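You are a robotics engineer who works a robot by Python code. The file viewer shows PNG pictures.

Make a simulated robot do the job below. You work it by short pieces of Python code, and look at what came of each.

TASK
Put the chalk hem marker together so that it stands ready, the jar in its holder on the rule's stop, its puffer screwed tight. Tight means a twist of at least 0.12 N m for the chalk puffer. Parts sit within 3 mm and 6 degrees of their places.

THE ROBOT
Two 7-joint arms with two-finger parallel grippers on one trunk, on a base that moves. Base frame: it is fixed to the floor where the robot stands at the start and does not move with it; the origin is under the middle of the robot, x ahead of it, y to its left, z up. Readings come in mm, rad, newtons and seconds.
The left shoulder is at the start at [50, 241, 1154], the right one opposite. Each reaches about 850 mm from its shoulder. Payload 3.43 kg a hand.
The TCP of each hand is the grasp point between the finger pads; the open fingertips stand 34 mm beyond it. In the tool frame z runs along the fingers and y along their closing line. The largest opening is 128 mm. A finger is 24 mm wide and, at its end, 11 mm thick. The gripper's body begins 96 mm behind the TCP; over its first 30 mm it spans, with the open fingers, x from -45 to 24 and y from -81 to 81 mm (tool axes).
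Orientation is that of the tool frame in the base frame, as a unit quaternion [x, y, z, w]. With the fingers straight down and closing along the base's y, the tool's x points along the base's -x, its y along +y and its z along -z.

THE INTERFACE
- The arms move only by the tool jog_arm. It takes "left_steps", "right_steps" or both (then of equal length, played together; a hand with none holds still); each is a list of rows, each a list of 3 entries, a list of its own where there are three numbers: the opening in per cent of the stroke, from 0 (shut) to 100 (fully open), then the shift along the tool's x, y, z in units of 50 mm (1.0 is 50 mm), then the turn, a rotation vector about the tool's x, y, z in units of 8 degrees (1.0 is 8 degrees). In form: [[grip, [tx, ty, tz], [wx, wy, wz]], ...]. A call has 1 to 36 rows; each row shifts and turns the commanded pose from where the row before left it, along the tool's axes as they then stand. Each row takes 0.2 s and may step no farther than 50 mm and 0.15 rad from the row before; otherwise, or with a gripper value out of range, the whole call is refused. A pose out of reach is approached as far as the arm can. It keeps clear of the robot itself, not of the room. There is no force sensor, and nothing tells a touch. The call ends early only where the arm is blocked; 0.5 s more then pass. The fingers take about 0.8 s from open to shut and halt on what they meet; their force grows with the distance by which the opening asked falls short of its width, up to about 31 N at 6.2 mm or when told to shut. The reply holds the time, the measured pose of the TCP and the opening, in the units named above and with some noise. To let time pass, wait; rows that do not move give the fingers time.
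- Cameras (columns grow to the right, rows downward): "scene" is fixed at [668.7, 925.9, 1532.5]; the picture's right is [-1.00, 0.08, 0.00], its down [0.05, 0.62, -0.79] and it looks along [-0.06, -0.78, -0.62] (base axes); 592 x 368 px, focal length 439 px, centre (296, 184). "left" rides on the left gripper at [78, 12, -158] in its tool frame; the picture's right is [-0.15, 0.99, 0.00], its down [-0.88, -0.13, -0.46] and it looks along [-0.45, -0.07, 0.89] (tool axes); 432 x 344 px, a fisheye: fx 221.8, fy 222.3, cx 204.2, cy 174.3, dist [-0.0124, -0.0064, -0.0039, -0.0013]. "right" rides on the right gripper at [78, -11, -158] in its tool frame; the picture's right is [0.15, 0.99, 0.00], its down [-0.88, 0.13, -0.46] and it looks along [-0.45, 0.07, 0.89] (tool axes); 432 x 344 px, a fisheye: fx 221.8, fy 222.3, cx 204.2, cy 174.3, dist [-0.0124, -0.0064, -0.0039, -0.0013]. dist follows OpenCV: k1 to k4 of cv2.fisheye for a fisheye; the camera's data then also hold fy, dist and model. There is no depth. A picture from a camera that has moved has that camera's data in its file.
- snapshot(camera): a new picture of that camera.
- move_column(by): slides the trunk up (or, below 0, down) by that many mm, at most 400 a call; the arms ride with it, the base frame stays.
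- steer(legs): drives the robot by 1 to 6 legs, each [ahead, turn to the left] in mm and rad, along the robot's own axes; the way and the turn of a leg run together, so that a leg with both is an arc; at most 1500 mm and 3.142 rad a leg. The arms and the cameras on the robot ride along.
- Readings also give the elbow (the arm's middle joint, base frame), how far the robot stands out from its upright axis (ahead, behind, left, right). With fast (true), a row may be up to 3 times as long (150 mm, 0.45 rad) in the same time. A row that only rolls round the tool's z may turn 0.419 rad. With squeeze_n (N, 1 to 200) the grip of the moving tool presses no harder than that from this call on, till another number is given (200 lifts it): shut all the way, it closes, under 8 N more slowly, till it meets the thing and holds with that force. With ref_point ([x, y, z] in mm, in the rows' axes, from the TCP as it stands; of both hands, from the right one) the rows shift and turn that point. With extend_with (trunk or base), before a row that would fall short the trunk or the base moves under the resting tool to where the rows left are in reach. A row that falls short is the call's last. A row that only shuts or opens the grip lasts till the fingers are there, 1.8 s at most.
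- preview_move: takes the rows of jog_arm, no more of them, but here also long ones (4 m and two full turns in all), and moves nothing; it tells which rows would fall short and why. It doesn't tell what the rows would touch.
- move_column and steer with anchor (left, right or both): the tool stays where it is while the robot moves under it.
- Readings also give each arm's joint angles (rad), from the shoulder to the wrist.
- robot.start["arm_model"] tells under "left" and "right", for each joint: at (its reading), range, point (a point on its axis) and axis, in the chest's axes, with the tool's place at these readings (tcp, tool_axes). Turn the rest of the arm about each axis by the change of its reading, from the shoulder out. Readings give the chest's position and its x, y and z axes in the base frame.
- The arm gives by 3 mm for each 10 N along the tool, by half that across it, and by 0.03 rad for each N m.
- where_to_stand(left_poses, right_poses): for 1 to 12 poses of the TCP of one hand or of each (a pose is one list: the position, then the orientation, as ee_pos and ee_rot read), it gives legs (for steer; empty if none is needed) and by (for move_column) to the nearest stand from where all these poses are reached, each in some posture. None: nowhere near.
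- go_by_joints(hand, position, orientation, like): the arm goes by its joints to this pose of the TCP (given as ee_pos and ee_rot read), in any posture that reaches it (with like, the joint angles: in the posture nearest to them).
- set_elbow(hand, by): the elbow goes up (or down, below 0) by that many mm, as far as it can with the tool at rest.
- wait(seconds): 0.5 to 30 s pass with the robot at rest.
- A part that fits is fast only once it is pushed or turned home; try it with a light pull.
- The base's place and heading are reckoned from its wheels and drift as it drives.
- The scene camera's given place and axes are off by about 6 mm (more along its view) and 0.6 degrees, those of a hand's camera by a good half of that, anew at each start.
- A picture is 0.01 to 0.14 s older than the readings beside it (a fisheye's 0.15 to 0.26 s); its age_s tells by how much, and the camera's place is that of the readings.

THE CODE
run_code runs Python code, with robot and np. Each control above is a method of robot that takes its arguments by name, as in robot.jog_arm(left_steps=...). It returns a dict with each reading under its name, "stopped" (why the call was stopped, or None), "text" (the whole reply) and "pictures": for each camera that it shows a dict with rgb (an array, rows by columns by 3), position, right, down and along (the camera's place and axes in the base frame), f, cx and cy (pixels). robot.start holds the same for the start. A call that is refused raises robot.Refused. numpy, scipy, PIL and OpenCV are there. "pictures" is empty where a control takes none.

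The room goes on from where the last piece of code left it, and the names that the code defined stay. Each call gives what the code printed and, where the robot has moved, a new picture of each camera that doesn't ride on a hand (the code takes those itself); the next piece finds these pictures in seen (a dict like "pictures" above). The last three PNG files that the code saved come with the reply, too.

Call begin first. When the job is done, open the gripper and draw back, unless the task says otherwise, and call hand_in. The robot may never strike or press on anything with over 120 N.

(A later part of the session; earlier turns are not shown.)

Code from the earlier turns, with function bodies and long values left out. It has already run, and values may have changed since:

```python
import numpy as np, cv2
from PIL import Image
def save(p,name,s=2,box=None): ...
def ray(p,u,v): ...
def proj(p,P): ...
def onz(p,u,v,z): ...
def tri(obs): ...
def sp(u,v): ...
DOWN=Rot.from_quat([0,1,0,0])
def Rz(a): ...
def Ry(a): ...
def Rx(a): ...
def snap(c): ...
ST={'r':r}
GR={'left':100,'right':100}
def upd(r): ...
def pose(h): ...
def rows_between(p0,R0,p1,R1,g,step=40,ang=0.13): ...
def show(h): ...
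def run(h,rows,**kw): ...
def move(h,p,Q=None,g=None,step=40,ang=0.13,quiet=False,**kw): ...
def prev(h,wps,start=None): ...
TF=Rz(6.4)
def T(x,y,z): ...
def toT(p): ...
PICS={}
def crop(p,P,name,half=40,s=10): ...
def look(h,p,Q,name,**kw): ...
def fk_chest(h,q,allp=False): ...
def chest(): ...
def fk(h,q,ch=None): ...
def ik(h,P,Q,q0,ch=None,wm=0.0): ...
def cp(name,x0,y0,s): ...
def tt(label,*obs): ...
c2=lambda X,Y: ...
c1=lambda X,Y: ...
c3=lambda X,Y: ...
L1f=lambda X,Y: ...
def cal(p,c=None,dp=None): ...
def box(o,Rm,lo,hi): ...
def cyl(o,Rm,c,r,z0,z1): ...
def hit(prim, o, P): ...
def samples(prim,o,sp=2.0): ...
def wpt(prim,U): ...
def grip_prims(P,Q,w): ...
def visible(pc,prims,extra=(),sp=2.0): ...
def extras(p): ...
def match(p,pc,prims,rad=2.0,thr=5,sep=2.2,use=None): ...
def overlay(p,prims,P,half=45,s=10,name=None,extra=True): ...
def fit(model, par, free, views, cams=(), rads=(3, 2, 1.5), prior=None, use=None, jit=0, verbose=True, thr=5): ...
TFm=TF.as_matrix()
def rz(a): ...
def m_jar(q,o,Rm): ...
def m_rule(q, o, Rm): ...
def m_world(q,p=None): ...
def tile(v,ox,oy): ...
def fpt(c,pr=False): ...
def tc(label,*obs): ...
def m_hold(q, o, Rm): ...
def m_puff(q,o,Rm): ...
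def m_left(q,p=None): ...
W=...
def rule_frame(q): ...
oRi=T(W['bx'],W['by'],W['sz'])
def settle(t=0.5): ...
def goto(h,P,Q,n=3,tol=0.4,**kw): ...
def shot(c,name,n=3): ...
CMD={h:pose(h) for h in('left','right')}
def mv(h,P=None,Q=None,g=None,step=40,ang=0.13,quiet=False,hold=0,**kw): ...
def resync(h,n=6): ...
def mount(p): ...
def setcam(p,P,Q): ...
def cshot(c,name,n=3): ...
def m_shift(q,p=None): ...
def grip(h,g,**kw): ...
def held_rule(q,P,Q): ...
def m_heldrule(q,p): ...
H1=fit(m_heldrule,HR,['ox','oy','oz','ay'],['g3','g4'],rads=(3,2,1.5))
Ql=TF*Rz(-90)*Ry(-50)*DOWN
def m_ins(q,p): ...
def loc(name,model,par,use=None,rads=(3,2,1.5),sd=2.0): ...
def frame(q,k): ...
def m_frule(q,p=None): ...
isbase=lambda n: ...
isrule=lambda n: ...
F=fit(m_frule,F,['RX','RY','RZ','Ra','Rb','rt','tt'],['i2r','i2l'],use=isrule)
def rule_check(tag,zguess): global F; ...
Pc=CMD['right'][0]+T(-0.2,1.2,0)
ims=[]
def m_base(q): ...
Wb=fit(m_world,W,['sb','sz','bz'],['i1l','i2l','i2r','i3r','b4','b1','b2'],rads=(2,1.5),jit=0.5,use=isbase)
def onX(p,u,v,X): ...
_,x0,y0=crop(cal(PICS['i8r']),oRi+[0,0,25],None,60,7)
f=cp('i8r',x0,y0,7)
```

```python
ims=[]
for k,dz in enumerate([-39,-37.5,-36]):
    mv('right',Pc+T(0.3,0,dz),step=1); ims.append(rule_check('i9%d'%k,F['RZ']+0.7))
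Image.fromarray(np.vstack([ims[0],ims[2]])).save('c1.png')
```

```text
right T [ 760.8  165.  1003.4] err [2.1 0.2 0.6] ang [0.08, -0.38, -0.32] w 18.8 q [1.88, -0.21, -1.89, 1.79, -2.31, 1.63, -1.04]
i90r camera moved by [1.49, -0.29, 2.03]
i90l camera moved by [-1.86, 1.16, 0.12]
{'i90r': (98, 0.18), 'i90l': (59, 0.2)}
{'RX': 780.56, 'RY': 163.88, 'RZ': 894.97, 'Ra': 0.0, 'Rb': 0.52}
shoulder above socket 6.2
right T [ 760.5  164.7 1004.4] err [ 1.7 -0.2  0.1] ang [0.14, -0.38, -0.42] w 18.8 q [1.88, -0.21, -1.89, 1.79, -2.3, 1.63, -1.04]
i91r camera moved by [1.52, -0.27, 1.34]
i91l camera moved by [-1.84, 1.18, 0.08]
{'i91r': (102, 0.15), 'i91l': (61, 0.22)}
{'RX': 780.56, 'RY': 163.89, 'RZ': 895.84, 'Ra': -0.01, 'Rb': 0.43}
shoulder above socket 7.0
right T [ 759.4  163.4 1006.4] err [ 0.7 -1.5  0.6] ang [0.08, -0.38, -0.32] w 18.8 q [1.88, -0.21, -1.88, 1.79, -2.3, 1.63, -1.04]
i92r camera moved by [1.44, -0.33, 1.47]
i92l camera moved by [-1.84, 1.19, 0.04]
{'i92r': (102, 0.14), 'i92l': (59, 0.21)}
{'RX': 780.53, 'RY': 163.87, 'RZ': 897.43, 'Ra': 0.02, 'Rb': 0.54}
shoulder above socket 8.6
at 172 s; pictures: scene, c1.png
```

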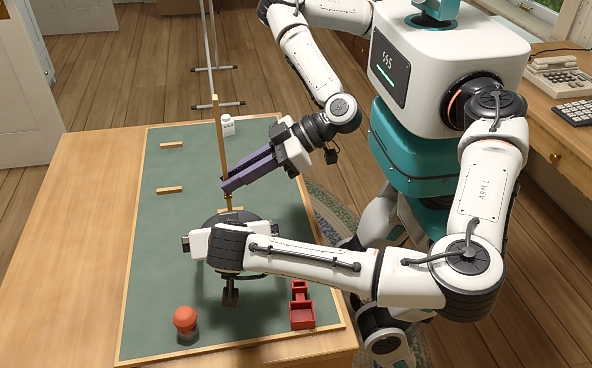

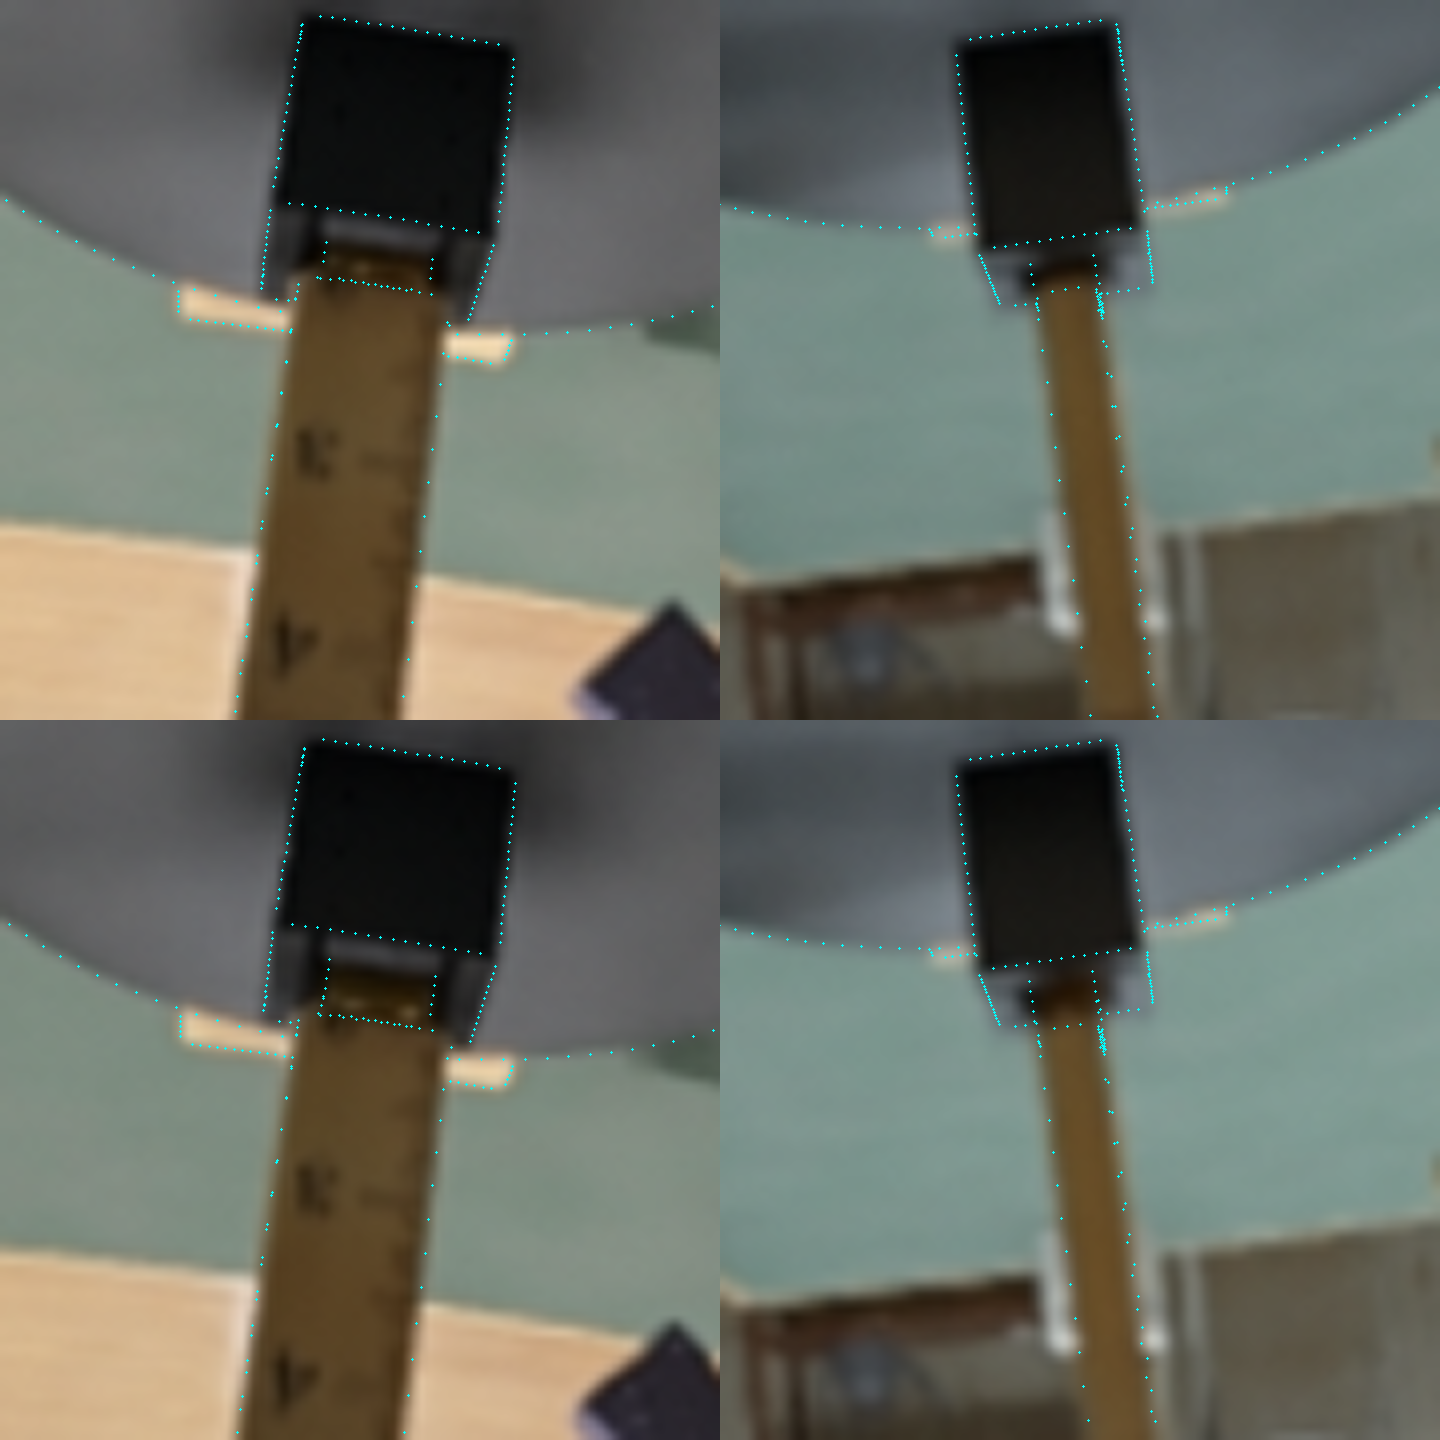

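```python
mv('right',Pc+T(0.3,0,-44),step=1.5); settle(); mv('right',Pc+T(0.3,0,-42),step=1.5)
grip('right',17); grip('right',45)
a=rule_check('i10',892)
mv('right',CMD['right'][0]+T(-55,0,25),step=20)
b=rule_check('i11',892)
Image.fromarray(np.vstack([a,b])).save('c1.png')
save(PICS['i11r'],'r.png',2)
```

```text
right T [ 757.9  164.7 1002. ] err [-0.9 -0.1  4.2] ang [-0.02, -0.47, -0.38] w 18.8 q [1.87, -0.22, -1.9, 1.79, -2.31, 1.63, -1.03]
right T [ 757.8  164.3 1002. ] err [-0.9 -0.5  2.2] ang [0.07, -0.48, -0.33] w 18.8 q [1.87, -0.21, -1.9, 1.79, -2.31, 1.63, -1.03]
right width 21.9
right width 58.5
i10r camera moved by [-0.87, 0.44, 2.09]
i10l camera moved by [-1.97, 1.1, 0.04]
{'i10r': (130, 0.23), 'i10l': (56, 0.24)}
{'RX': 780.27, 'RY': 163.59, 'RZ': 891.03, 'Ra': 0.14, 'Rb': 0.26}
shoulder above socket 2.2
right T [ 704.9  166.4 1026.4] err [1.2 1.5 1.6] ang [0.22, 0.28, -0.27] w 58.5 q [1.93, -0.25, -1.79, 1.91, -2.21, 1.76, -0.97]
i11r camera moved by [0.18, 1.07, 1.91]
i11l camera moved by [-2.02, 1.02, 0.05]
{'i11r': (144, 0.34), 'i11l': (55, 0.25)}
{'RX': 780.71, 'RY': 163.71, 'RZ': 891.3, 'Ra': 0.19, 'Rb': -0.48}
shoulder above socket 2.5
at 180 s; pictures: scene, c1.png, r.png
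```

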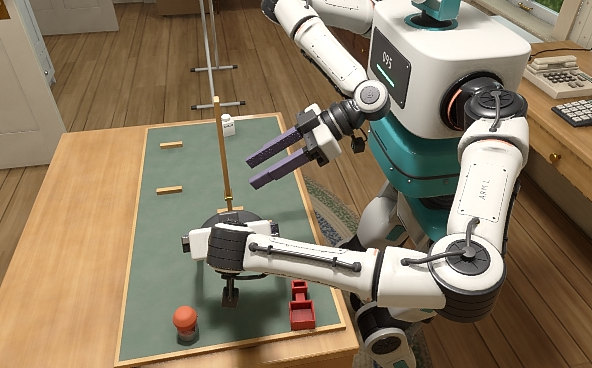

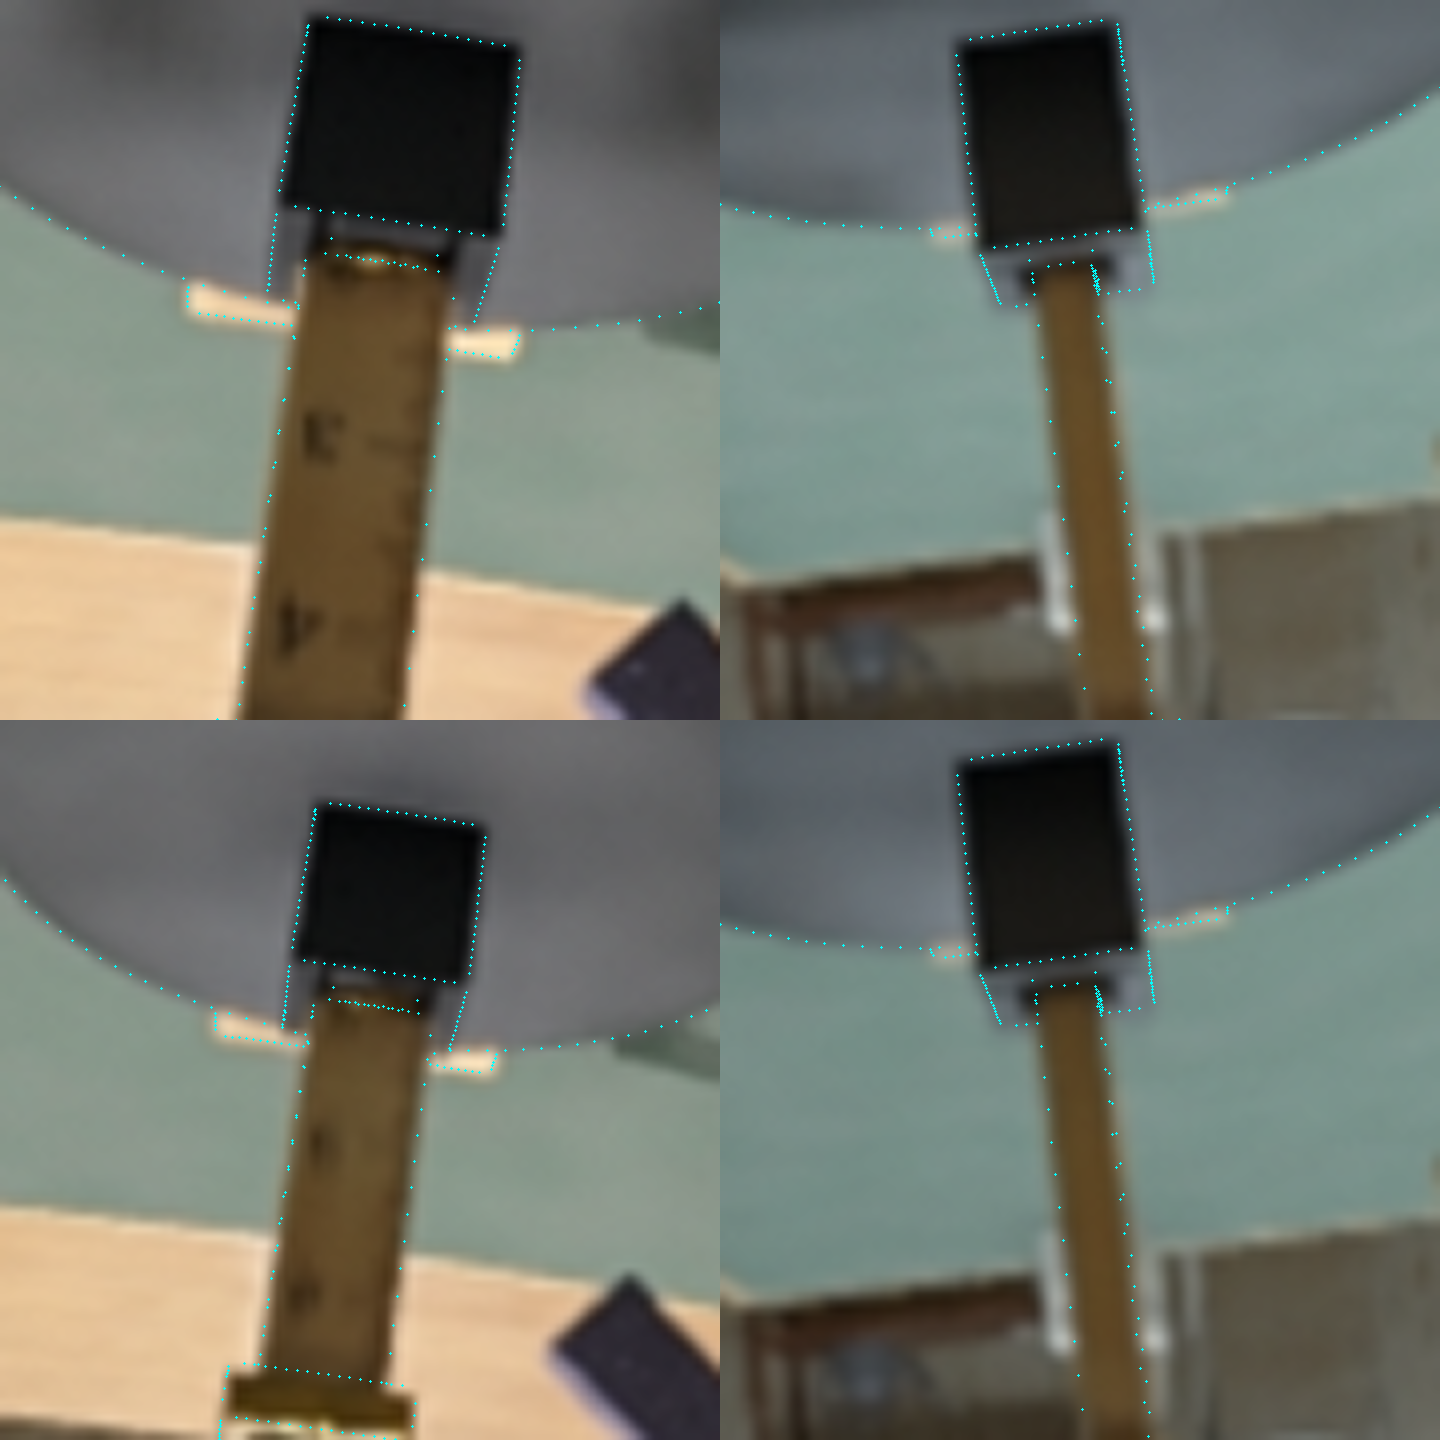

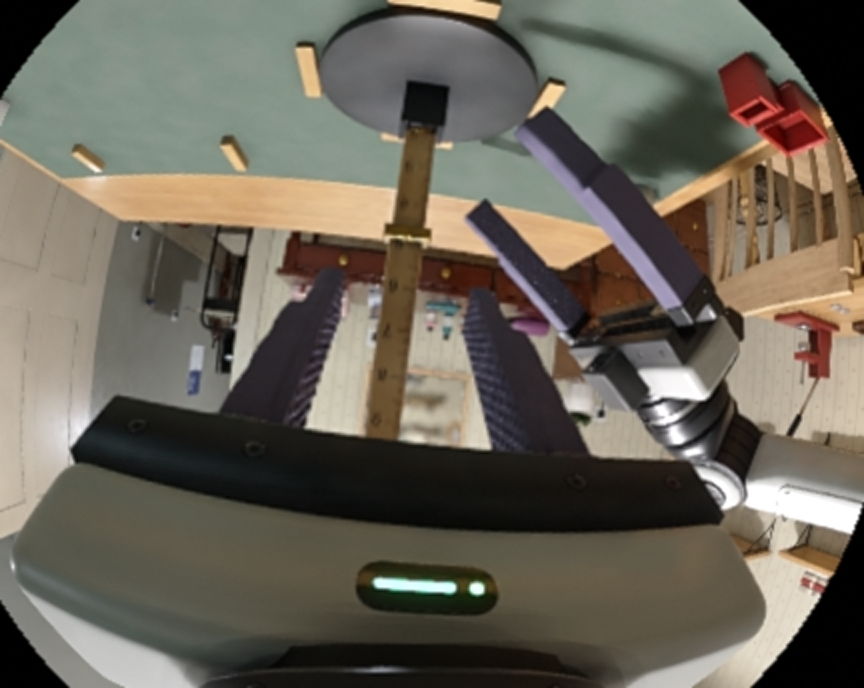

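```python
mv('right',T(690,120,1040),step=25); mv('right',T(720,-30,1080),TF*Rz(30)*Ry(-60)*DOWN)
mv('left',T(785,300,1000),Ql)
def hold_frame(q): return TFm@np.array([q['hx'],q['hy'],q['z0']]),TF*Rz(q['hyaw'])
oH,QH=hold_frame(W)
Qg=QH*Rz(-90)*Ry(-45)*DOWN
tipH=np.array([0,42,11.5]); Pg=oH+QH.apply(tipH)-Qg.apply([0,0,34])
print('grasp',toT(Pg))
oHT=Qg.inv().apply(oH-Pg); QHT=Qg.inv()*QH
QHi=TF*Rz(90); Qhi=QHi*QHT.inv()
def Phi(z): return T(781,163.6,z)-Qhi.apply(oHT)
print(toT(Phi(1185)),toT(Phi(966)))
print(prev('left',[(Pg+[0,0,70],Qg),(Pg,Qg),(Pg+[0,0,70],Qg),(T(690,380,1150),Qg),(T(700,280,1240),Qhi),(Phi(1200),Qhi),(Phi(1100),Qhi),(Phi(966),Qhi)]))
q=ST['r']['left_joint angles']
for P,Q in [(Pg,Qg),(T(690,380,1150),Qg),(T(700,280,1240),Qhi),(Phi(1200),Qhi),(Phi(1100),Qhi),(Phi(966),Qhi)]:
    q,e,m=ik('left',P,Q,q,wm=3); print(np.round(q,2).tolist(),round(e,1),round(m,2),toT(fk('left',q)[2][3]))
mv('left',Pg+[0,0,80],Qg,g=55); mv('left',Pg+[0,0,35],Qg,step=20); settle()
resync('left',4); mv('left',Pg+[0,0,35],Qg); settle()
p=cshot('left','hg1')
ishold=lambda n:n in('slv','brg','cup')
W_=fit(m_left,W,['hx','hy','hyaw'],['hg1'],rads=(3,2,1.5),use=ishold)
overlay(p,m_left(W),oH+[0,25,15],90,6,'c1.png');
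```

```text
right T [ 690.2  120.9 1040.9] err [0.2 0.9 0.9] ang [0.3, 0.28, 0.04] w 58.5 q [2.03, -0.14, -1.79, 2.1, -2.13, 1.75, -0.88]
!! clock: 181.9
left_ee_pos: [752.6, 326.5, 929.9]
left_ee_rot: [0.604, 0.677, -0.283, 0.312]
left_gripper_width: 128.2
left_joint angles: [1.304, 1.009, -1.426, 1.524, 2.265, -1.127, -1.292]
left_elbow: [447.0, 605.6, 1110.5]
right_ee_pos: [705.4, 97.4, 1068.6]
right_ee_rot: [-0.2, 0.844, 0.113, 0.485]
right_gripper_width: 58.5
right_joint angles: [2.14, 0.534, -1.923, 2.512, -2.403, 1.299, -1.258]
right_elbow: [607.2, -257.9, 1298.7]
right hand out of reach, approached as far as the arm can: row 4 (row 4: joint 4 at its end (1 is at the shoulder); short by 21.0 mm and 0.07 rad)
right joints allow a turn about the tool's z of: [5.236, -2.793]
trunk travel left (down, up): [-327.0, 74.0]
robot x, y, heading: [281.1, 89.1, 0.106]
stands out: [577.0, 280.0, 556.0, 450.0]
chest position: [279.7, 90.3, 1157.5]
chest axes: [[0.9939, 0.1102, -0.0001], [-0.1102, 0.9939, -0.0004], [0.0, 0.0004, 1.0]]
right T [ 711.9   18.2 1068.6] err [ -8.1  48.2 -11.4] ang [-0.29, 0.17, -9.84] w 58.5 q [2.14, 0.53, -1.92, 2.51, -2.4, 1.3, -1.26]
left T [ 784.2  299.7 1001.3] err [-0.8 -0.3  1.3] ang [0.07, 0.18, 0.13] w 128.2 q [1.41, 1.09, -1.36, 1.46, 2.32, -1.34, -1.29]
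grasp [678.6 410.6 878.4]
[ 715.   163.6 1220.5] [ 715.   163.6 1001.5]
every row is in reach
[1.19, 1.39, -1.49, 1.53, 2.32, -1.34, -1.75] 0.0 0.54 [ 410.   600.4 1132.3]
[2.07, 1.29, -1.7, 1.51, 2.48, -1.74, -1.22] 0.0 0.27 [ 431.8  591.5 1207.6]
[2.51, 1.0, -1.62, 2.19, 1.69, -1.59, 1.18] 0.0 0.33 [ 446.6  550.  1306.9]
[2.49, 0.6, -1.63, 2.06, 1.67, -1.53, 1.45] 0.0 0.46 [ 501.3  458.8 1369.6]
[2.35, 0.61, -1.75, 2.29, 1.45, -1.44, 1.69] 0.0 0.22 [ 529.1  460.9 1343. ]
[2.06, 0.53, -1.97, 2.43, 0.98, -1.43, 2.0] 0.0 0.08 [ 586.3  439.1 1282.6]
left T [676.8 410.4 959.8] err [-1.9 -0.2  1.4] ang [0.22, 0.11, -0.0] w 70.6 q [1.29, 1.44, -1.34, 1.6, 2.32, -1.5, -1.57]
left T [678.4 411.  912.2] err [-0.2  0.4 -1.2] ang [0.22, 0.38, -0.2] w 70.6 q [1.2, 1.42, -1.38, 1.57, 2.31, -1.42, -1.66]
resync left [-1.1  0.4  0.2] [0.15, 0.23, -0.04]
left T [678.4 412.4 913.2] err [-0.2  1.7 -0.2] ang [0.23, -0.21, -0.13] w 70.6 q [1.2, 1.42, -1.38, 1.57, 2.31, -1.42, -1.66]
{'hg1': (161, 0.3)}
{'hx': 671.29, 'hy': 343.4, 'hyaw': -6.16}
c1.png origin 115 41 scale 6
at 186 s; pictures: scene, c1.png
```

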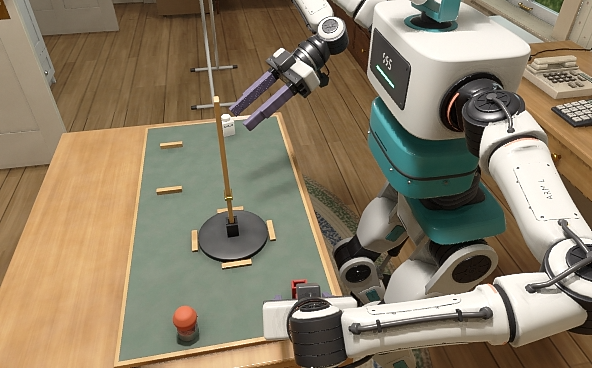

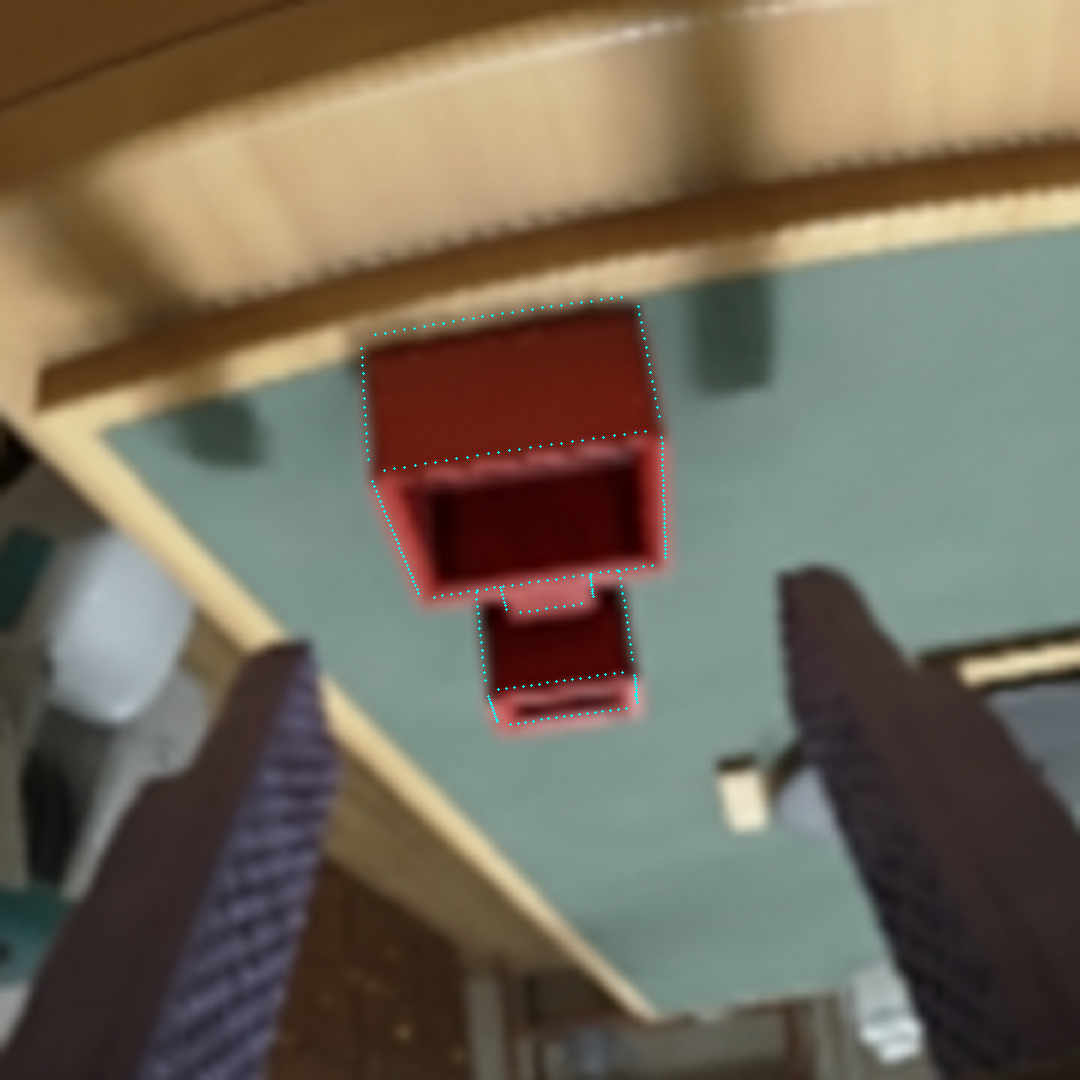

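```python
mv('left',Pg+[0,0,12],Qg,step=12); mv('left',Pg,Qg,step=6); settle()
p=cshot('left','hg2'); W_=fit(m_left,W,['hx','hy','hyaw'],['hg2'],rads=(3,2,1.5),use=ishold)
grip('left',38); grip('left',0)
cshot('left','hg3')
mv('left',Pg+[0,0,10],step=5); mv('left',Pg+[0,0,70],step=25); settle()
cshot('left','hg4')
Image.fromarray(np.hstack([cv2.resize(PICS[v]['rgb'][90:240,130:280],None,fx=4,fy=4,interpolation=cv2.INTER_CUBIC) for v in('hg2','hg3','hg4')])).save('c1.png')
```

```text
left T [679.7 411.1 891. ] err [1.  0.5 0.6] ang [0.18, -0.31, -0.18] w 70.6 q [1.16, 1.4, -1.39, 1.55, 2.31, -1.38, -1.71]
left T [679.8 412.3 879.4] err [1.2 1.7 1. ] ang [0.18, -0.31, -0.18] w 70.6 q [1.14, 1.39, -1.4, 1.54, 2.31, -1.36, -1.73]
{'hg2': (138, 0.42)}
{'hx': 670.92, 'hy': 344.55, 'hyaw': -6.19}
left width 48.5
left width 41.8
left T [678.4 410.2 888.6] err [-0.3 -0.4  0.2] ang [0.24, -0.39, -0.15] w 41.8 q [1.15, 1.4, -1.39, 1.56, 2.3, -1.37, -1.71]
left T [678.5 410.3 947.4] err [-0.2 -0.3 -1. ] ang [0.37, -0.21, -0.31] w 41.8 q [1.23, 1.44, -1.3, 1.6, 2.31, -1.48, -1.59]
at 194 s; pictures: scene, c1.png
```

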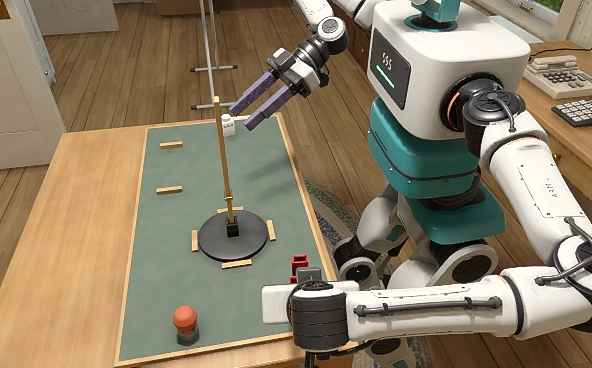

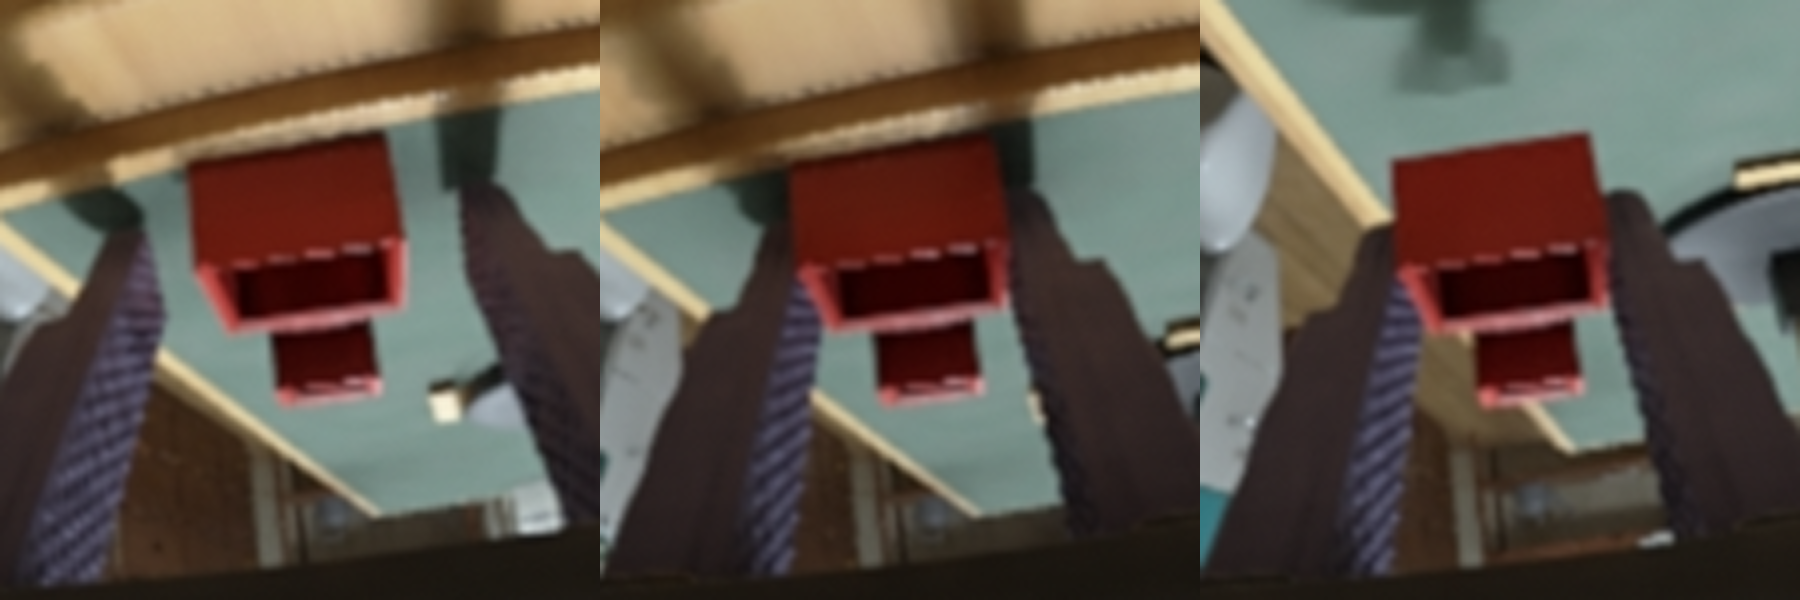

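```python
Qr=TF*Rz(90)*Ry(-65)*DOWN
print(prev('right',[(T(780,-20,1120),TF*Rz(70)*Ry(-55)*DOWN),(T(810,70,1165),Qr)],CMD['right']))
mv('right',T(780,-20,1120),TF*Rz(70)*Ry(-55)*DOWN,g=100); mv('right',T(810,70,1165),Qr)
mv('left',T(690,380,1150),Qg); mv('left',T(700,290,1245),Qhi); mv('left',Phi(1205),Qhi,step=30); mv('left',Phi(1195),Qhi,step=10)
settle()
pr=cshot('right','k1r'); pl=cshot('left','k1l')
F.update(Ra=0,Rb=0,RX=781,RY=163.6,RZ=891.5,HX=781,HY=163.6,HZ=1195,Ha=0,Hb=0,Hc=90)
for k in('hx','hy','hyaw','vx','vy','vh','gx','gh','ud','uw','uh'): F[k]=W[k]
def m_all(q,p=None):
    d=m_frule(q); d.update(m_hold(q,*frame(q,'H'))); return d
top=T(781,163.6,1180)
Image.fromarray(np.hstack([overlay(pr,m_all(F),top,70,5),overlay(pl,m_all(F),top,70,5)])).save('c1.png')
save(pr,'r.png',2)
```

```text
right hand would fall short: row 1, 2 (row 1: joint 7 at its end (1 is at the shoulder); short by 20.0 mm and 0.192 rad; another posture of the arm reaches the last pose; with extend_with the robot looks for a place from which the rows are in reach)
!! clock: 195.3
left_ee_pos: [627.7, 484.1, 948.0]
left_ee_rot: [0.655, 0.653, -0.267, 0.271]
left_gripper_width: 41.8
left_joint angles: [1.299, 1.436, -1.386, 1.597, 2.316, -1.475, -1.6]
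left_elbow: [328.5, 646.5, 1140.6]
right_ee_pos: [759.8, 77.8, 1107.9]
right_ee_rot: [-0.471, 0.746, 0.248, 0.4]
right_gripper_width: 128.3
right_joint angles: [2.131, 0.977, -1.923, 2.124, -1.368, 0.541, -3.004]
right_elbow: [546.2, -371.2, 1247.6]
right hand out of reach, approached as far as the arm can: row 6 (row 6: joint 7 at its end (1 is at the shoulder); short by 9.0 mm and 0.087 rad)
right joints allow a turn about the tool's z of: [6.283, 0.0]
trunk travel left (down, up): [-325.0, 76.0]
robot x, y, heading: [281.1, 89.0, 0.106]
stands out: [558.0, 280.0, 602.0, 553.0]
chest position: [279.6, 89.7, 1153.9]
chest axes: [[0.9939, 0.1101, 0.0002], [-0.1101, 0.9939, -0.0002], [-0.0003, 0.0002, 1.0]]
right T [ 763.7   -7.4 1107.9] err [-16.3  12.6 -12.1] ang [0.87, -0.86, -12.07] w 128.3 q [2.13, 0.98, -1.92, 2.12, -1.37, 0.54, -3.0]
!! clock: 196.0
left_ee_pos: [627.7, 484.0, 947.7]
left_ee_rot: [0.655, 0.653, -0.268, 0.271]
left_gripper_width: 41.8
left_joint angles: [1.295, 1.436, -1.389, 1.595, 2.316, -1.471, -1.604]
left_elbow: [327.5, 643.6, 1142.1]
right_ee_pos: [760.3, 78.9, 1108.0]
right_ee_rot: [-0.473, 0.743, 0.252, 0.401]
right_gripper_width: 128.3
right_joint angles: [1.957, 0.998, -1.73, 2.115, -1.431, 0.625, -2.998]
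right_elbow: [554.4, -371.0, 1223.5]
right hand out of reach, approached as far as the arm can: row 1 (row 1: joint 7 at its end (1 is at the shoulder); short by 19.0 mm and 0.105 rad)
right joints allow a turn about the tool's z of: [6.283, 0.0]
trunk travel left (down, up): [-325.0, 76.0]
robot x, y, heading: [281.1, 89.0, 0.106]
stands out: [560.0, 280.0, 602.0, 553.0]
chest position: [278.2, 89.8, 1155.9]
chest axes: [[0.9939, 0.1101, 0.0002], [-0.1101, 0.9939, -0.0003], [-0.0003, 0.0003, 1.0]]
right T [ 764.4   -6.3 1108. ] err [-45.6 -76.3 -57. ] ang [-8.33, 2.06, -31.55] w 128.3 q [1.96, 1.0, -1.73, 2.12, -1.43, 0.62, -3.0]
left T [ 688.6  377.6 1150.9] err [-1.4 -2.4  0.9] ang [0.15, -0.27, -0.1] w 41.8 q [1.68, 1.27, -1.18, 1.51, 2.38, -1.83, -1.12]
left T [ 698.5  290.8 1246.3] err [-1.5  0.8  1.3] ang [0.4, -0.24, 0.1] w 41.8 q [2.14, 0.98, -1.16, 2.17, 1.6, -1.83, 1.16]
left T [ 712.7  163.3 1241. ] err [-2.2 -0.3  0.5] ang [0.34, -0.24, -0.05] w 41.8 q [2.23, 0.57, -1.32, 2.04, 1.55, -1.78, 1.44]
left T [ 712.9  162.7 1230.7] err [-2.1 -0.9  0.2] ang [0.34, -0.24, -0.05] w 41.8 q [2.22, 0.58, -1.33, 2.07, 1.54, -1.77, 1.46]
at 204 s; pictures: scene, c1.png, r.png
```

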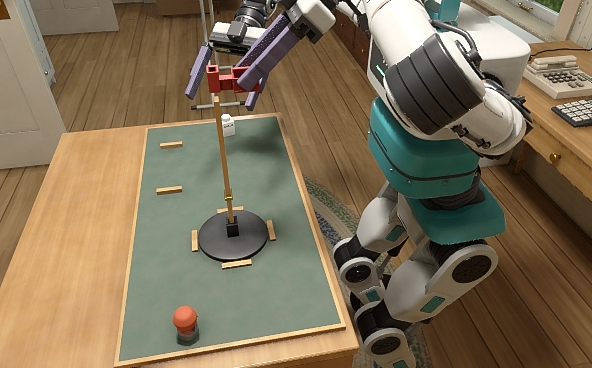

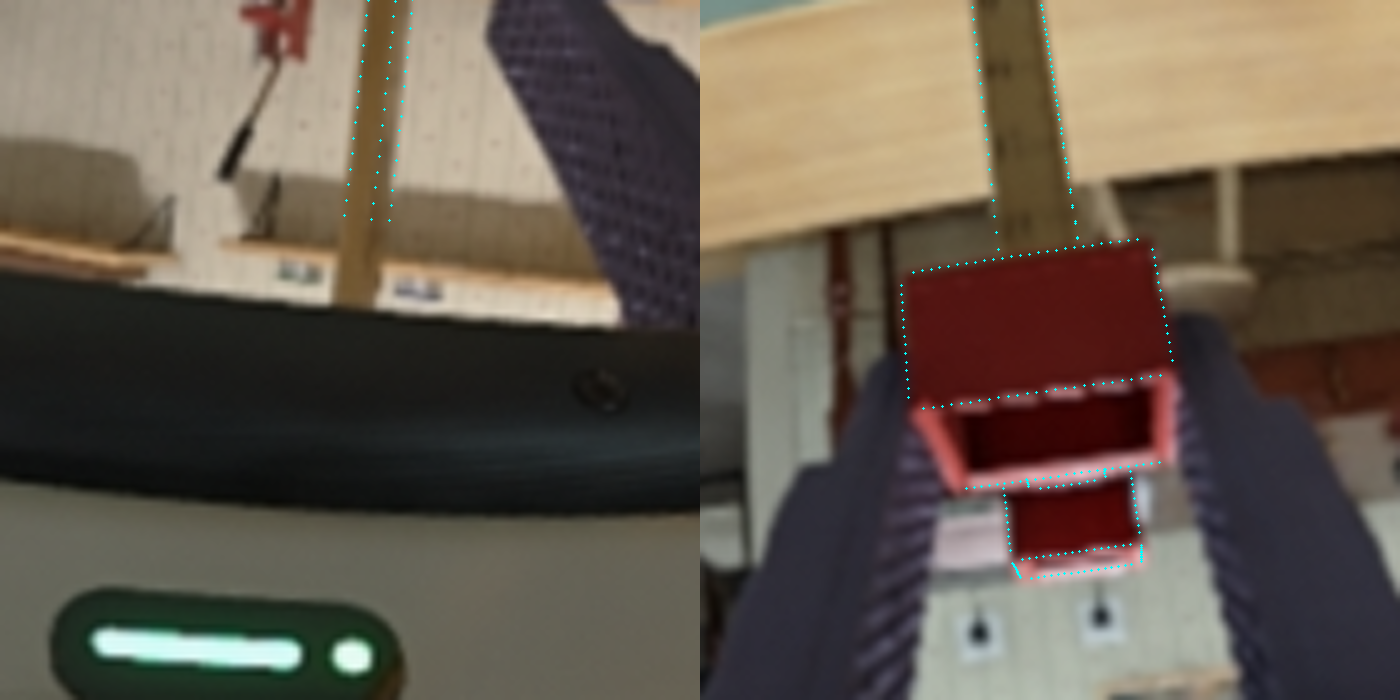

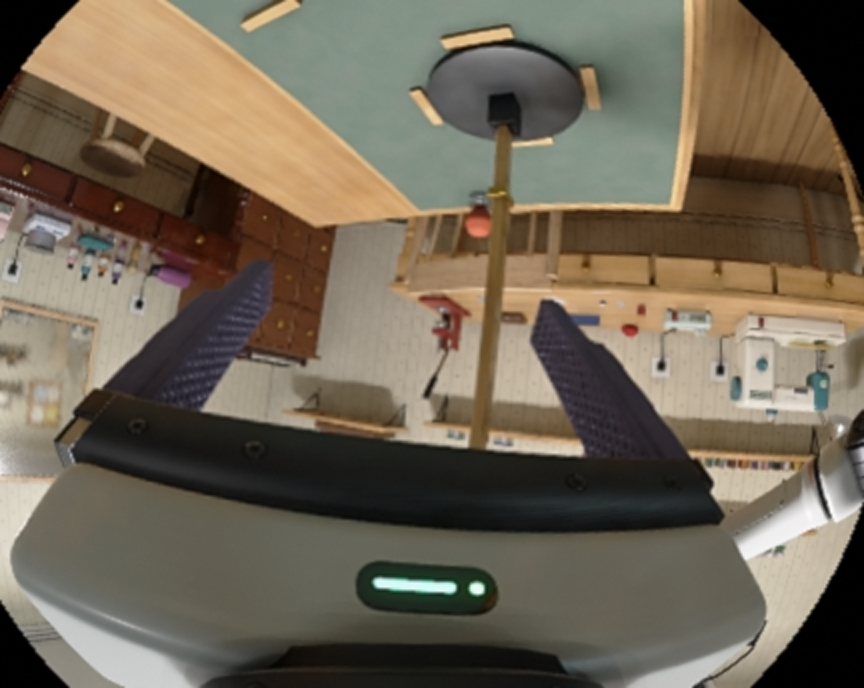

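```python
_mv=mv
def mv(h,P=None,Q=None,g=None,step=40,ang=0.13,**kw):
    p0,R0=CMD[h]; P_=p0 if P is None else np.array(P,float); Q_=R0 if Q is None else Q
    rows=rows_between(p0,R0,P_,Q_,GR[h] if g is None else g,step,ang)
    if np.linalg.norm(P_-p0)>15 or (R0.inv()*Q_).magnitude()>0.1:
        t=robot.preview_move(**{h+'_steps':rows[:36]})['text']
        if 'every row' not in t: raise RuntimeError(t)
    return _mv(h,P,Q,g,step,ang,**kw)
Q0=CMD['right'][1]
mv('right',T(770,-20,1100),Q0*Rz(90),ang=0.14)
Qr=TF*Rz(90)*Ry(-88)*DOWN*Rz(180)
mv('right',T(790,20,1100),Qr,ang=0.14)
mv('right',T(790,80,1100),Qr,step=30)
print(ST['r']['right_elbow'])
mv('right',T(790,130,1100),Qr,step=20)
settle()
pr=cshot('right','k1r'); pl=cshot('left','k1l')
Image.fromarray(np.hstack([overlay(pr,m_all(F),top,70,5),overlay(pl,m_all(F),top,70,5)])).save('c1.png')
save(pr,'r.png',2)
```

```text
right T [ 770.8  -22.6 1099.6] err [ 0.8 -2.6 -0.4] ang [-0.02, -0.11, 0.06] w 128.3 q [2.04, 1.02, -1.86, 2.1, -1.34, 0.57, -1.54]
right T [ 791.4   17.3 1101.5] err [ 1.4 -2.7  1.5] ang [-0.05, 0.24, 0.36] w 128.3 q [1.41, 0.84, -1.48, 1.58, -0.12, 0.85, -1.58]
right T [ 790.1   79.8 1103.5] err [ 0.1 -0.2  3.5] ang [0.0, 0.17, 0.3] w 128.3 q [1.43, 0.72, -1.51, 1.58, -0.12, 0.71, -1.58]
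[619.9, -305.6, 1123.2]
right T [ 789.6  129.6 1101.4] err [-0.4 -0.4  1.4] ang [-0.0, 0.06, 0.19] w 128.3 q [1.46, 0.6, -1.54, 1.56, -0.1, 0.61, -1.58]
at 212 s; pictures: scene, c1.png, r.png
```

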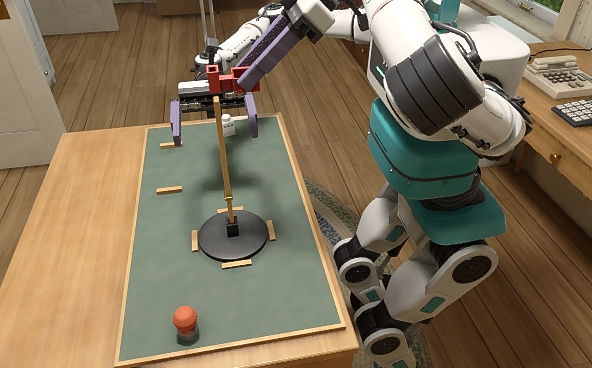

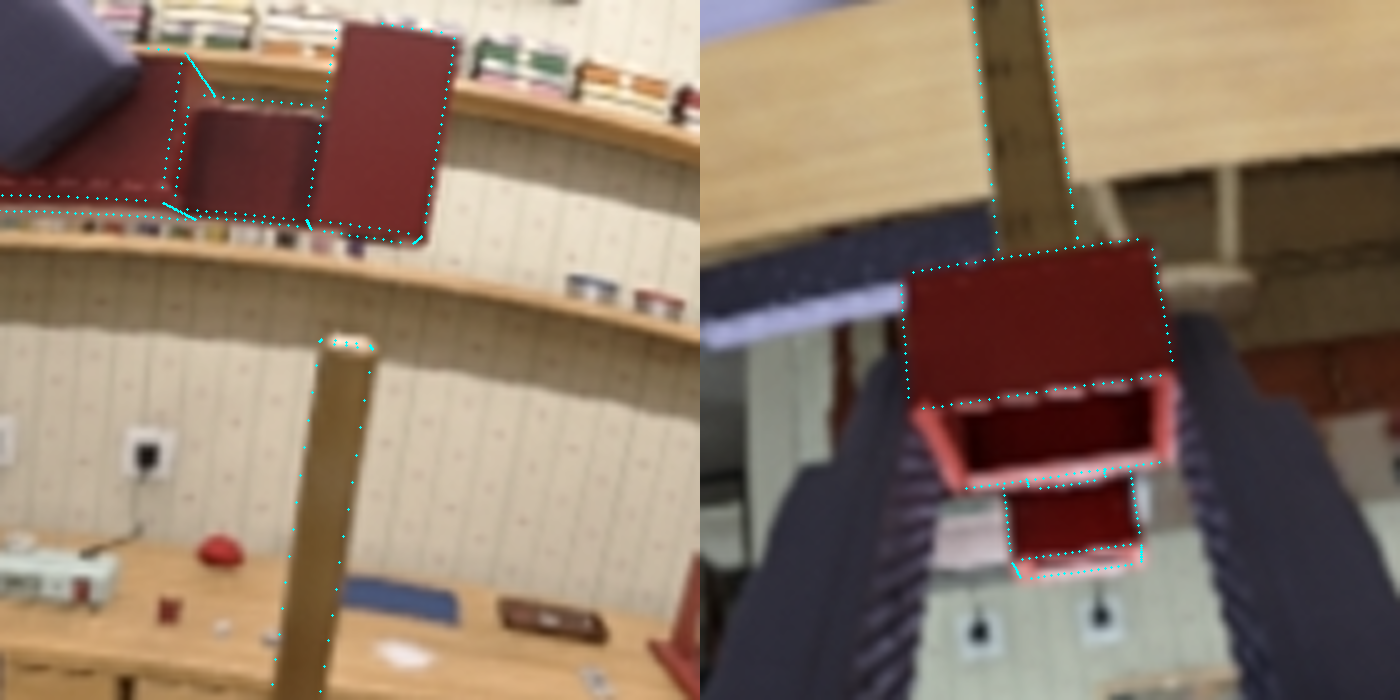

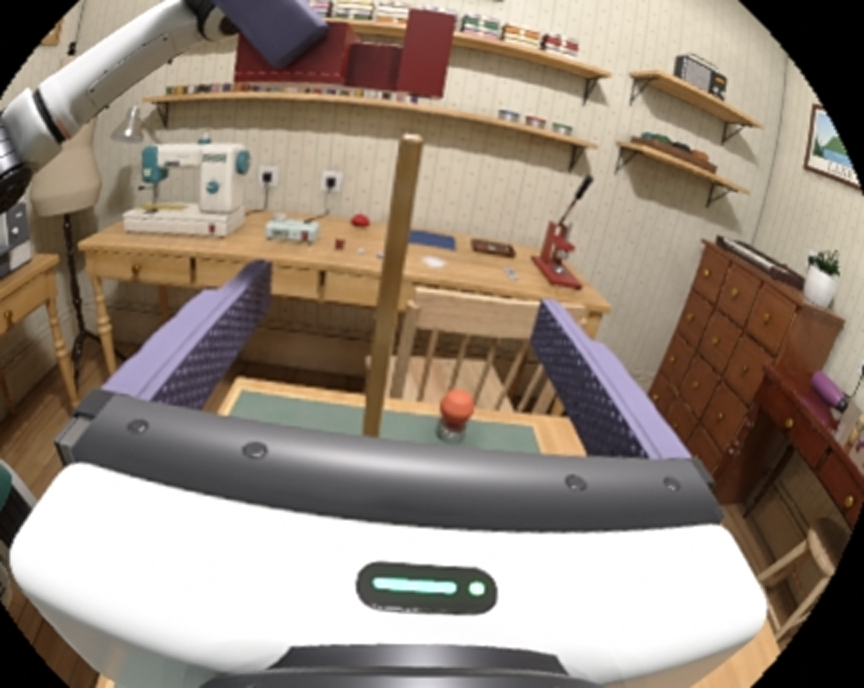

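```python
F.update(rt=4.5,rw=9.7)
def hold_check(tag,hz,ctr=None,half=50,s=8,free=('RX','RY','RZ','Ra','Rb','HX','HY','HZ','Ha','Hb'),pri=None):
    global F
    settle(); pr=cshot('right',tag+'r'); pl=cshot('left',tag+'l')
    G_=dict(F,HZ=hz)
    F=fit(m_all,G_,list(free),[tag+'r',tag+'l'],use=lambda n:isrule(n) or ishold(n),prior=pri or {'Ra':(0,1),'Rb':(0,1),'Ha':(0,.5)})
    o,Rm=frame(F,'R'); oh,Rh=frame(F,'H')
    l=Rm.T@(oh-o); d=toT(oh-(o+Rm@[0,0,l[2]]))
    print('sleeve bottom from rule axis',d[:2],'above top',round(l[2]-F['rl'],1),'above stop',round(l[2]-F['k1'],1))
    c=oh+[0,0,5] if ctr is None else ctr
    return np.hstack([overlay(pr,m_all(F),c,half,s),overlay(pl,m_all(F),c,half,s)])
a=hold_check('k2',1195)
mv('left',Phi(1182),Qhi,step=6); b=hold_check('k3',F['HZ']-13)
Image.fromarray(np.vstack([a,b])).save('c1.png')
```

```text
{'k2r': (290, 0.27), 'k2l': (286, 0.3)}
{'RX': 782.62, 'RY': 162.68, 'RZ': 889.61, 'Ra': -0.17, 'Rb': -0.24, 'HX': 781.58, 'HY': 164.63, 'HZ': 1194.05, 'Ha': 3.17, 'Hb': 0.89}
sleeve bottom from rule axis [0.2 1. ] above top 20.8 above stop 230.0
left T [ 714.9  164.5 1217.5] err [-0.1  0.9 -0. ] ang [0.34, -0.24, -0.05] w 41.8 q [2.2, 0.59, -1.34, 2.09, 1.52, -1.76, 1.48]
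{'k3r': (201, 0.21), 'k3l': (273, 0.21)}
{'RX': 781.74, 'RY': 162.59, 'RZ': 889.44, 'Ra': -0.16, 'Rb': -0.06, 'HX': 783.41, 'HY': 163.93, 'HZ': 1180.63, 'Ha': 1.28, 'Hb': 0.09}
sleeve bottom from rule axis [2.  0.5] above top 7.6 above stop 216.8
at 214 s; pictures: scene, c1.png
```

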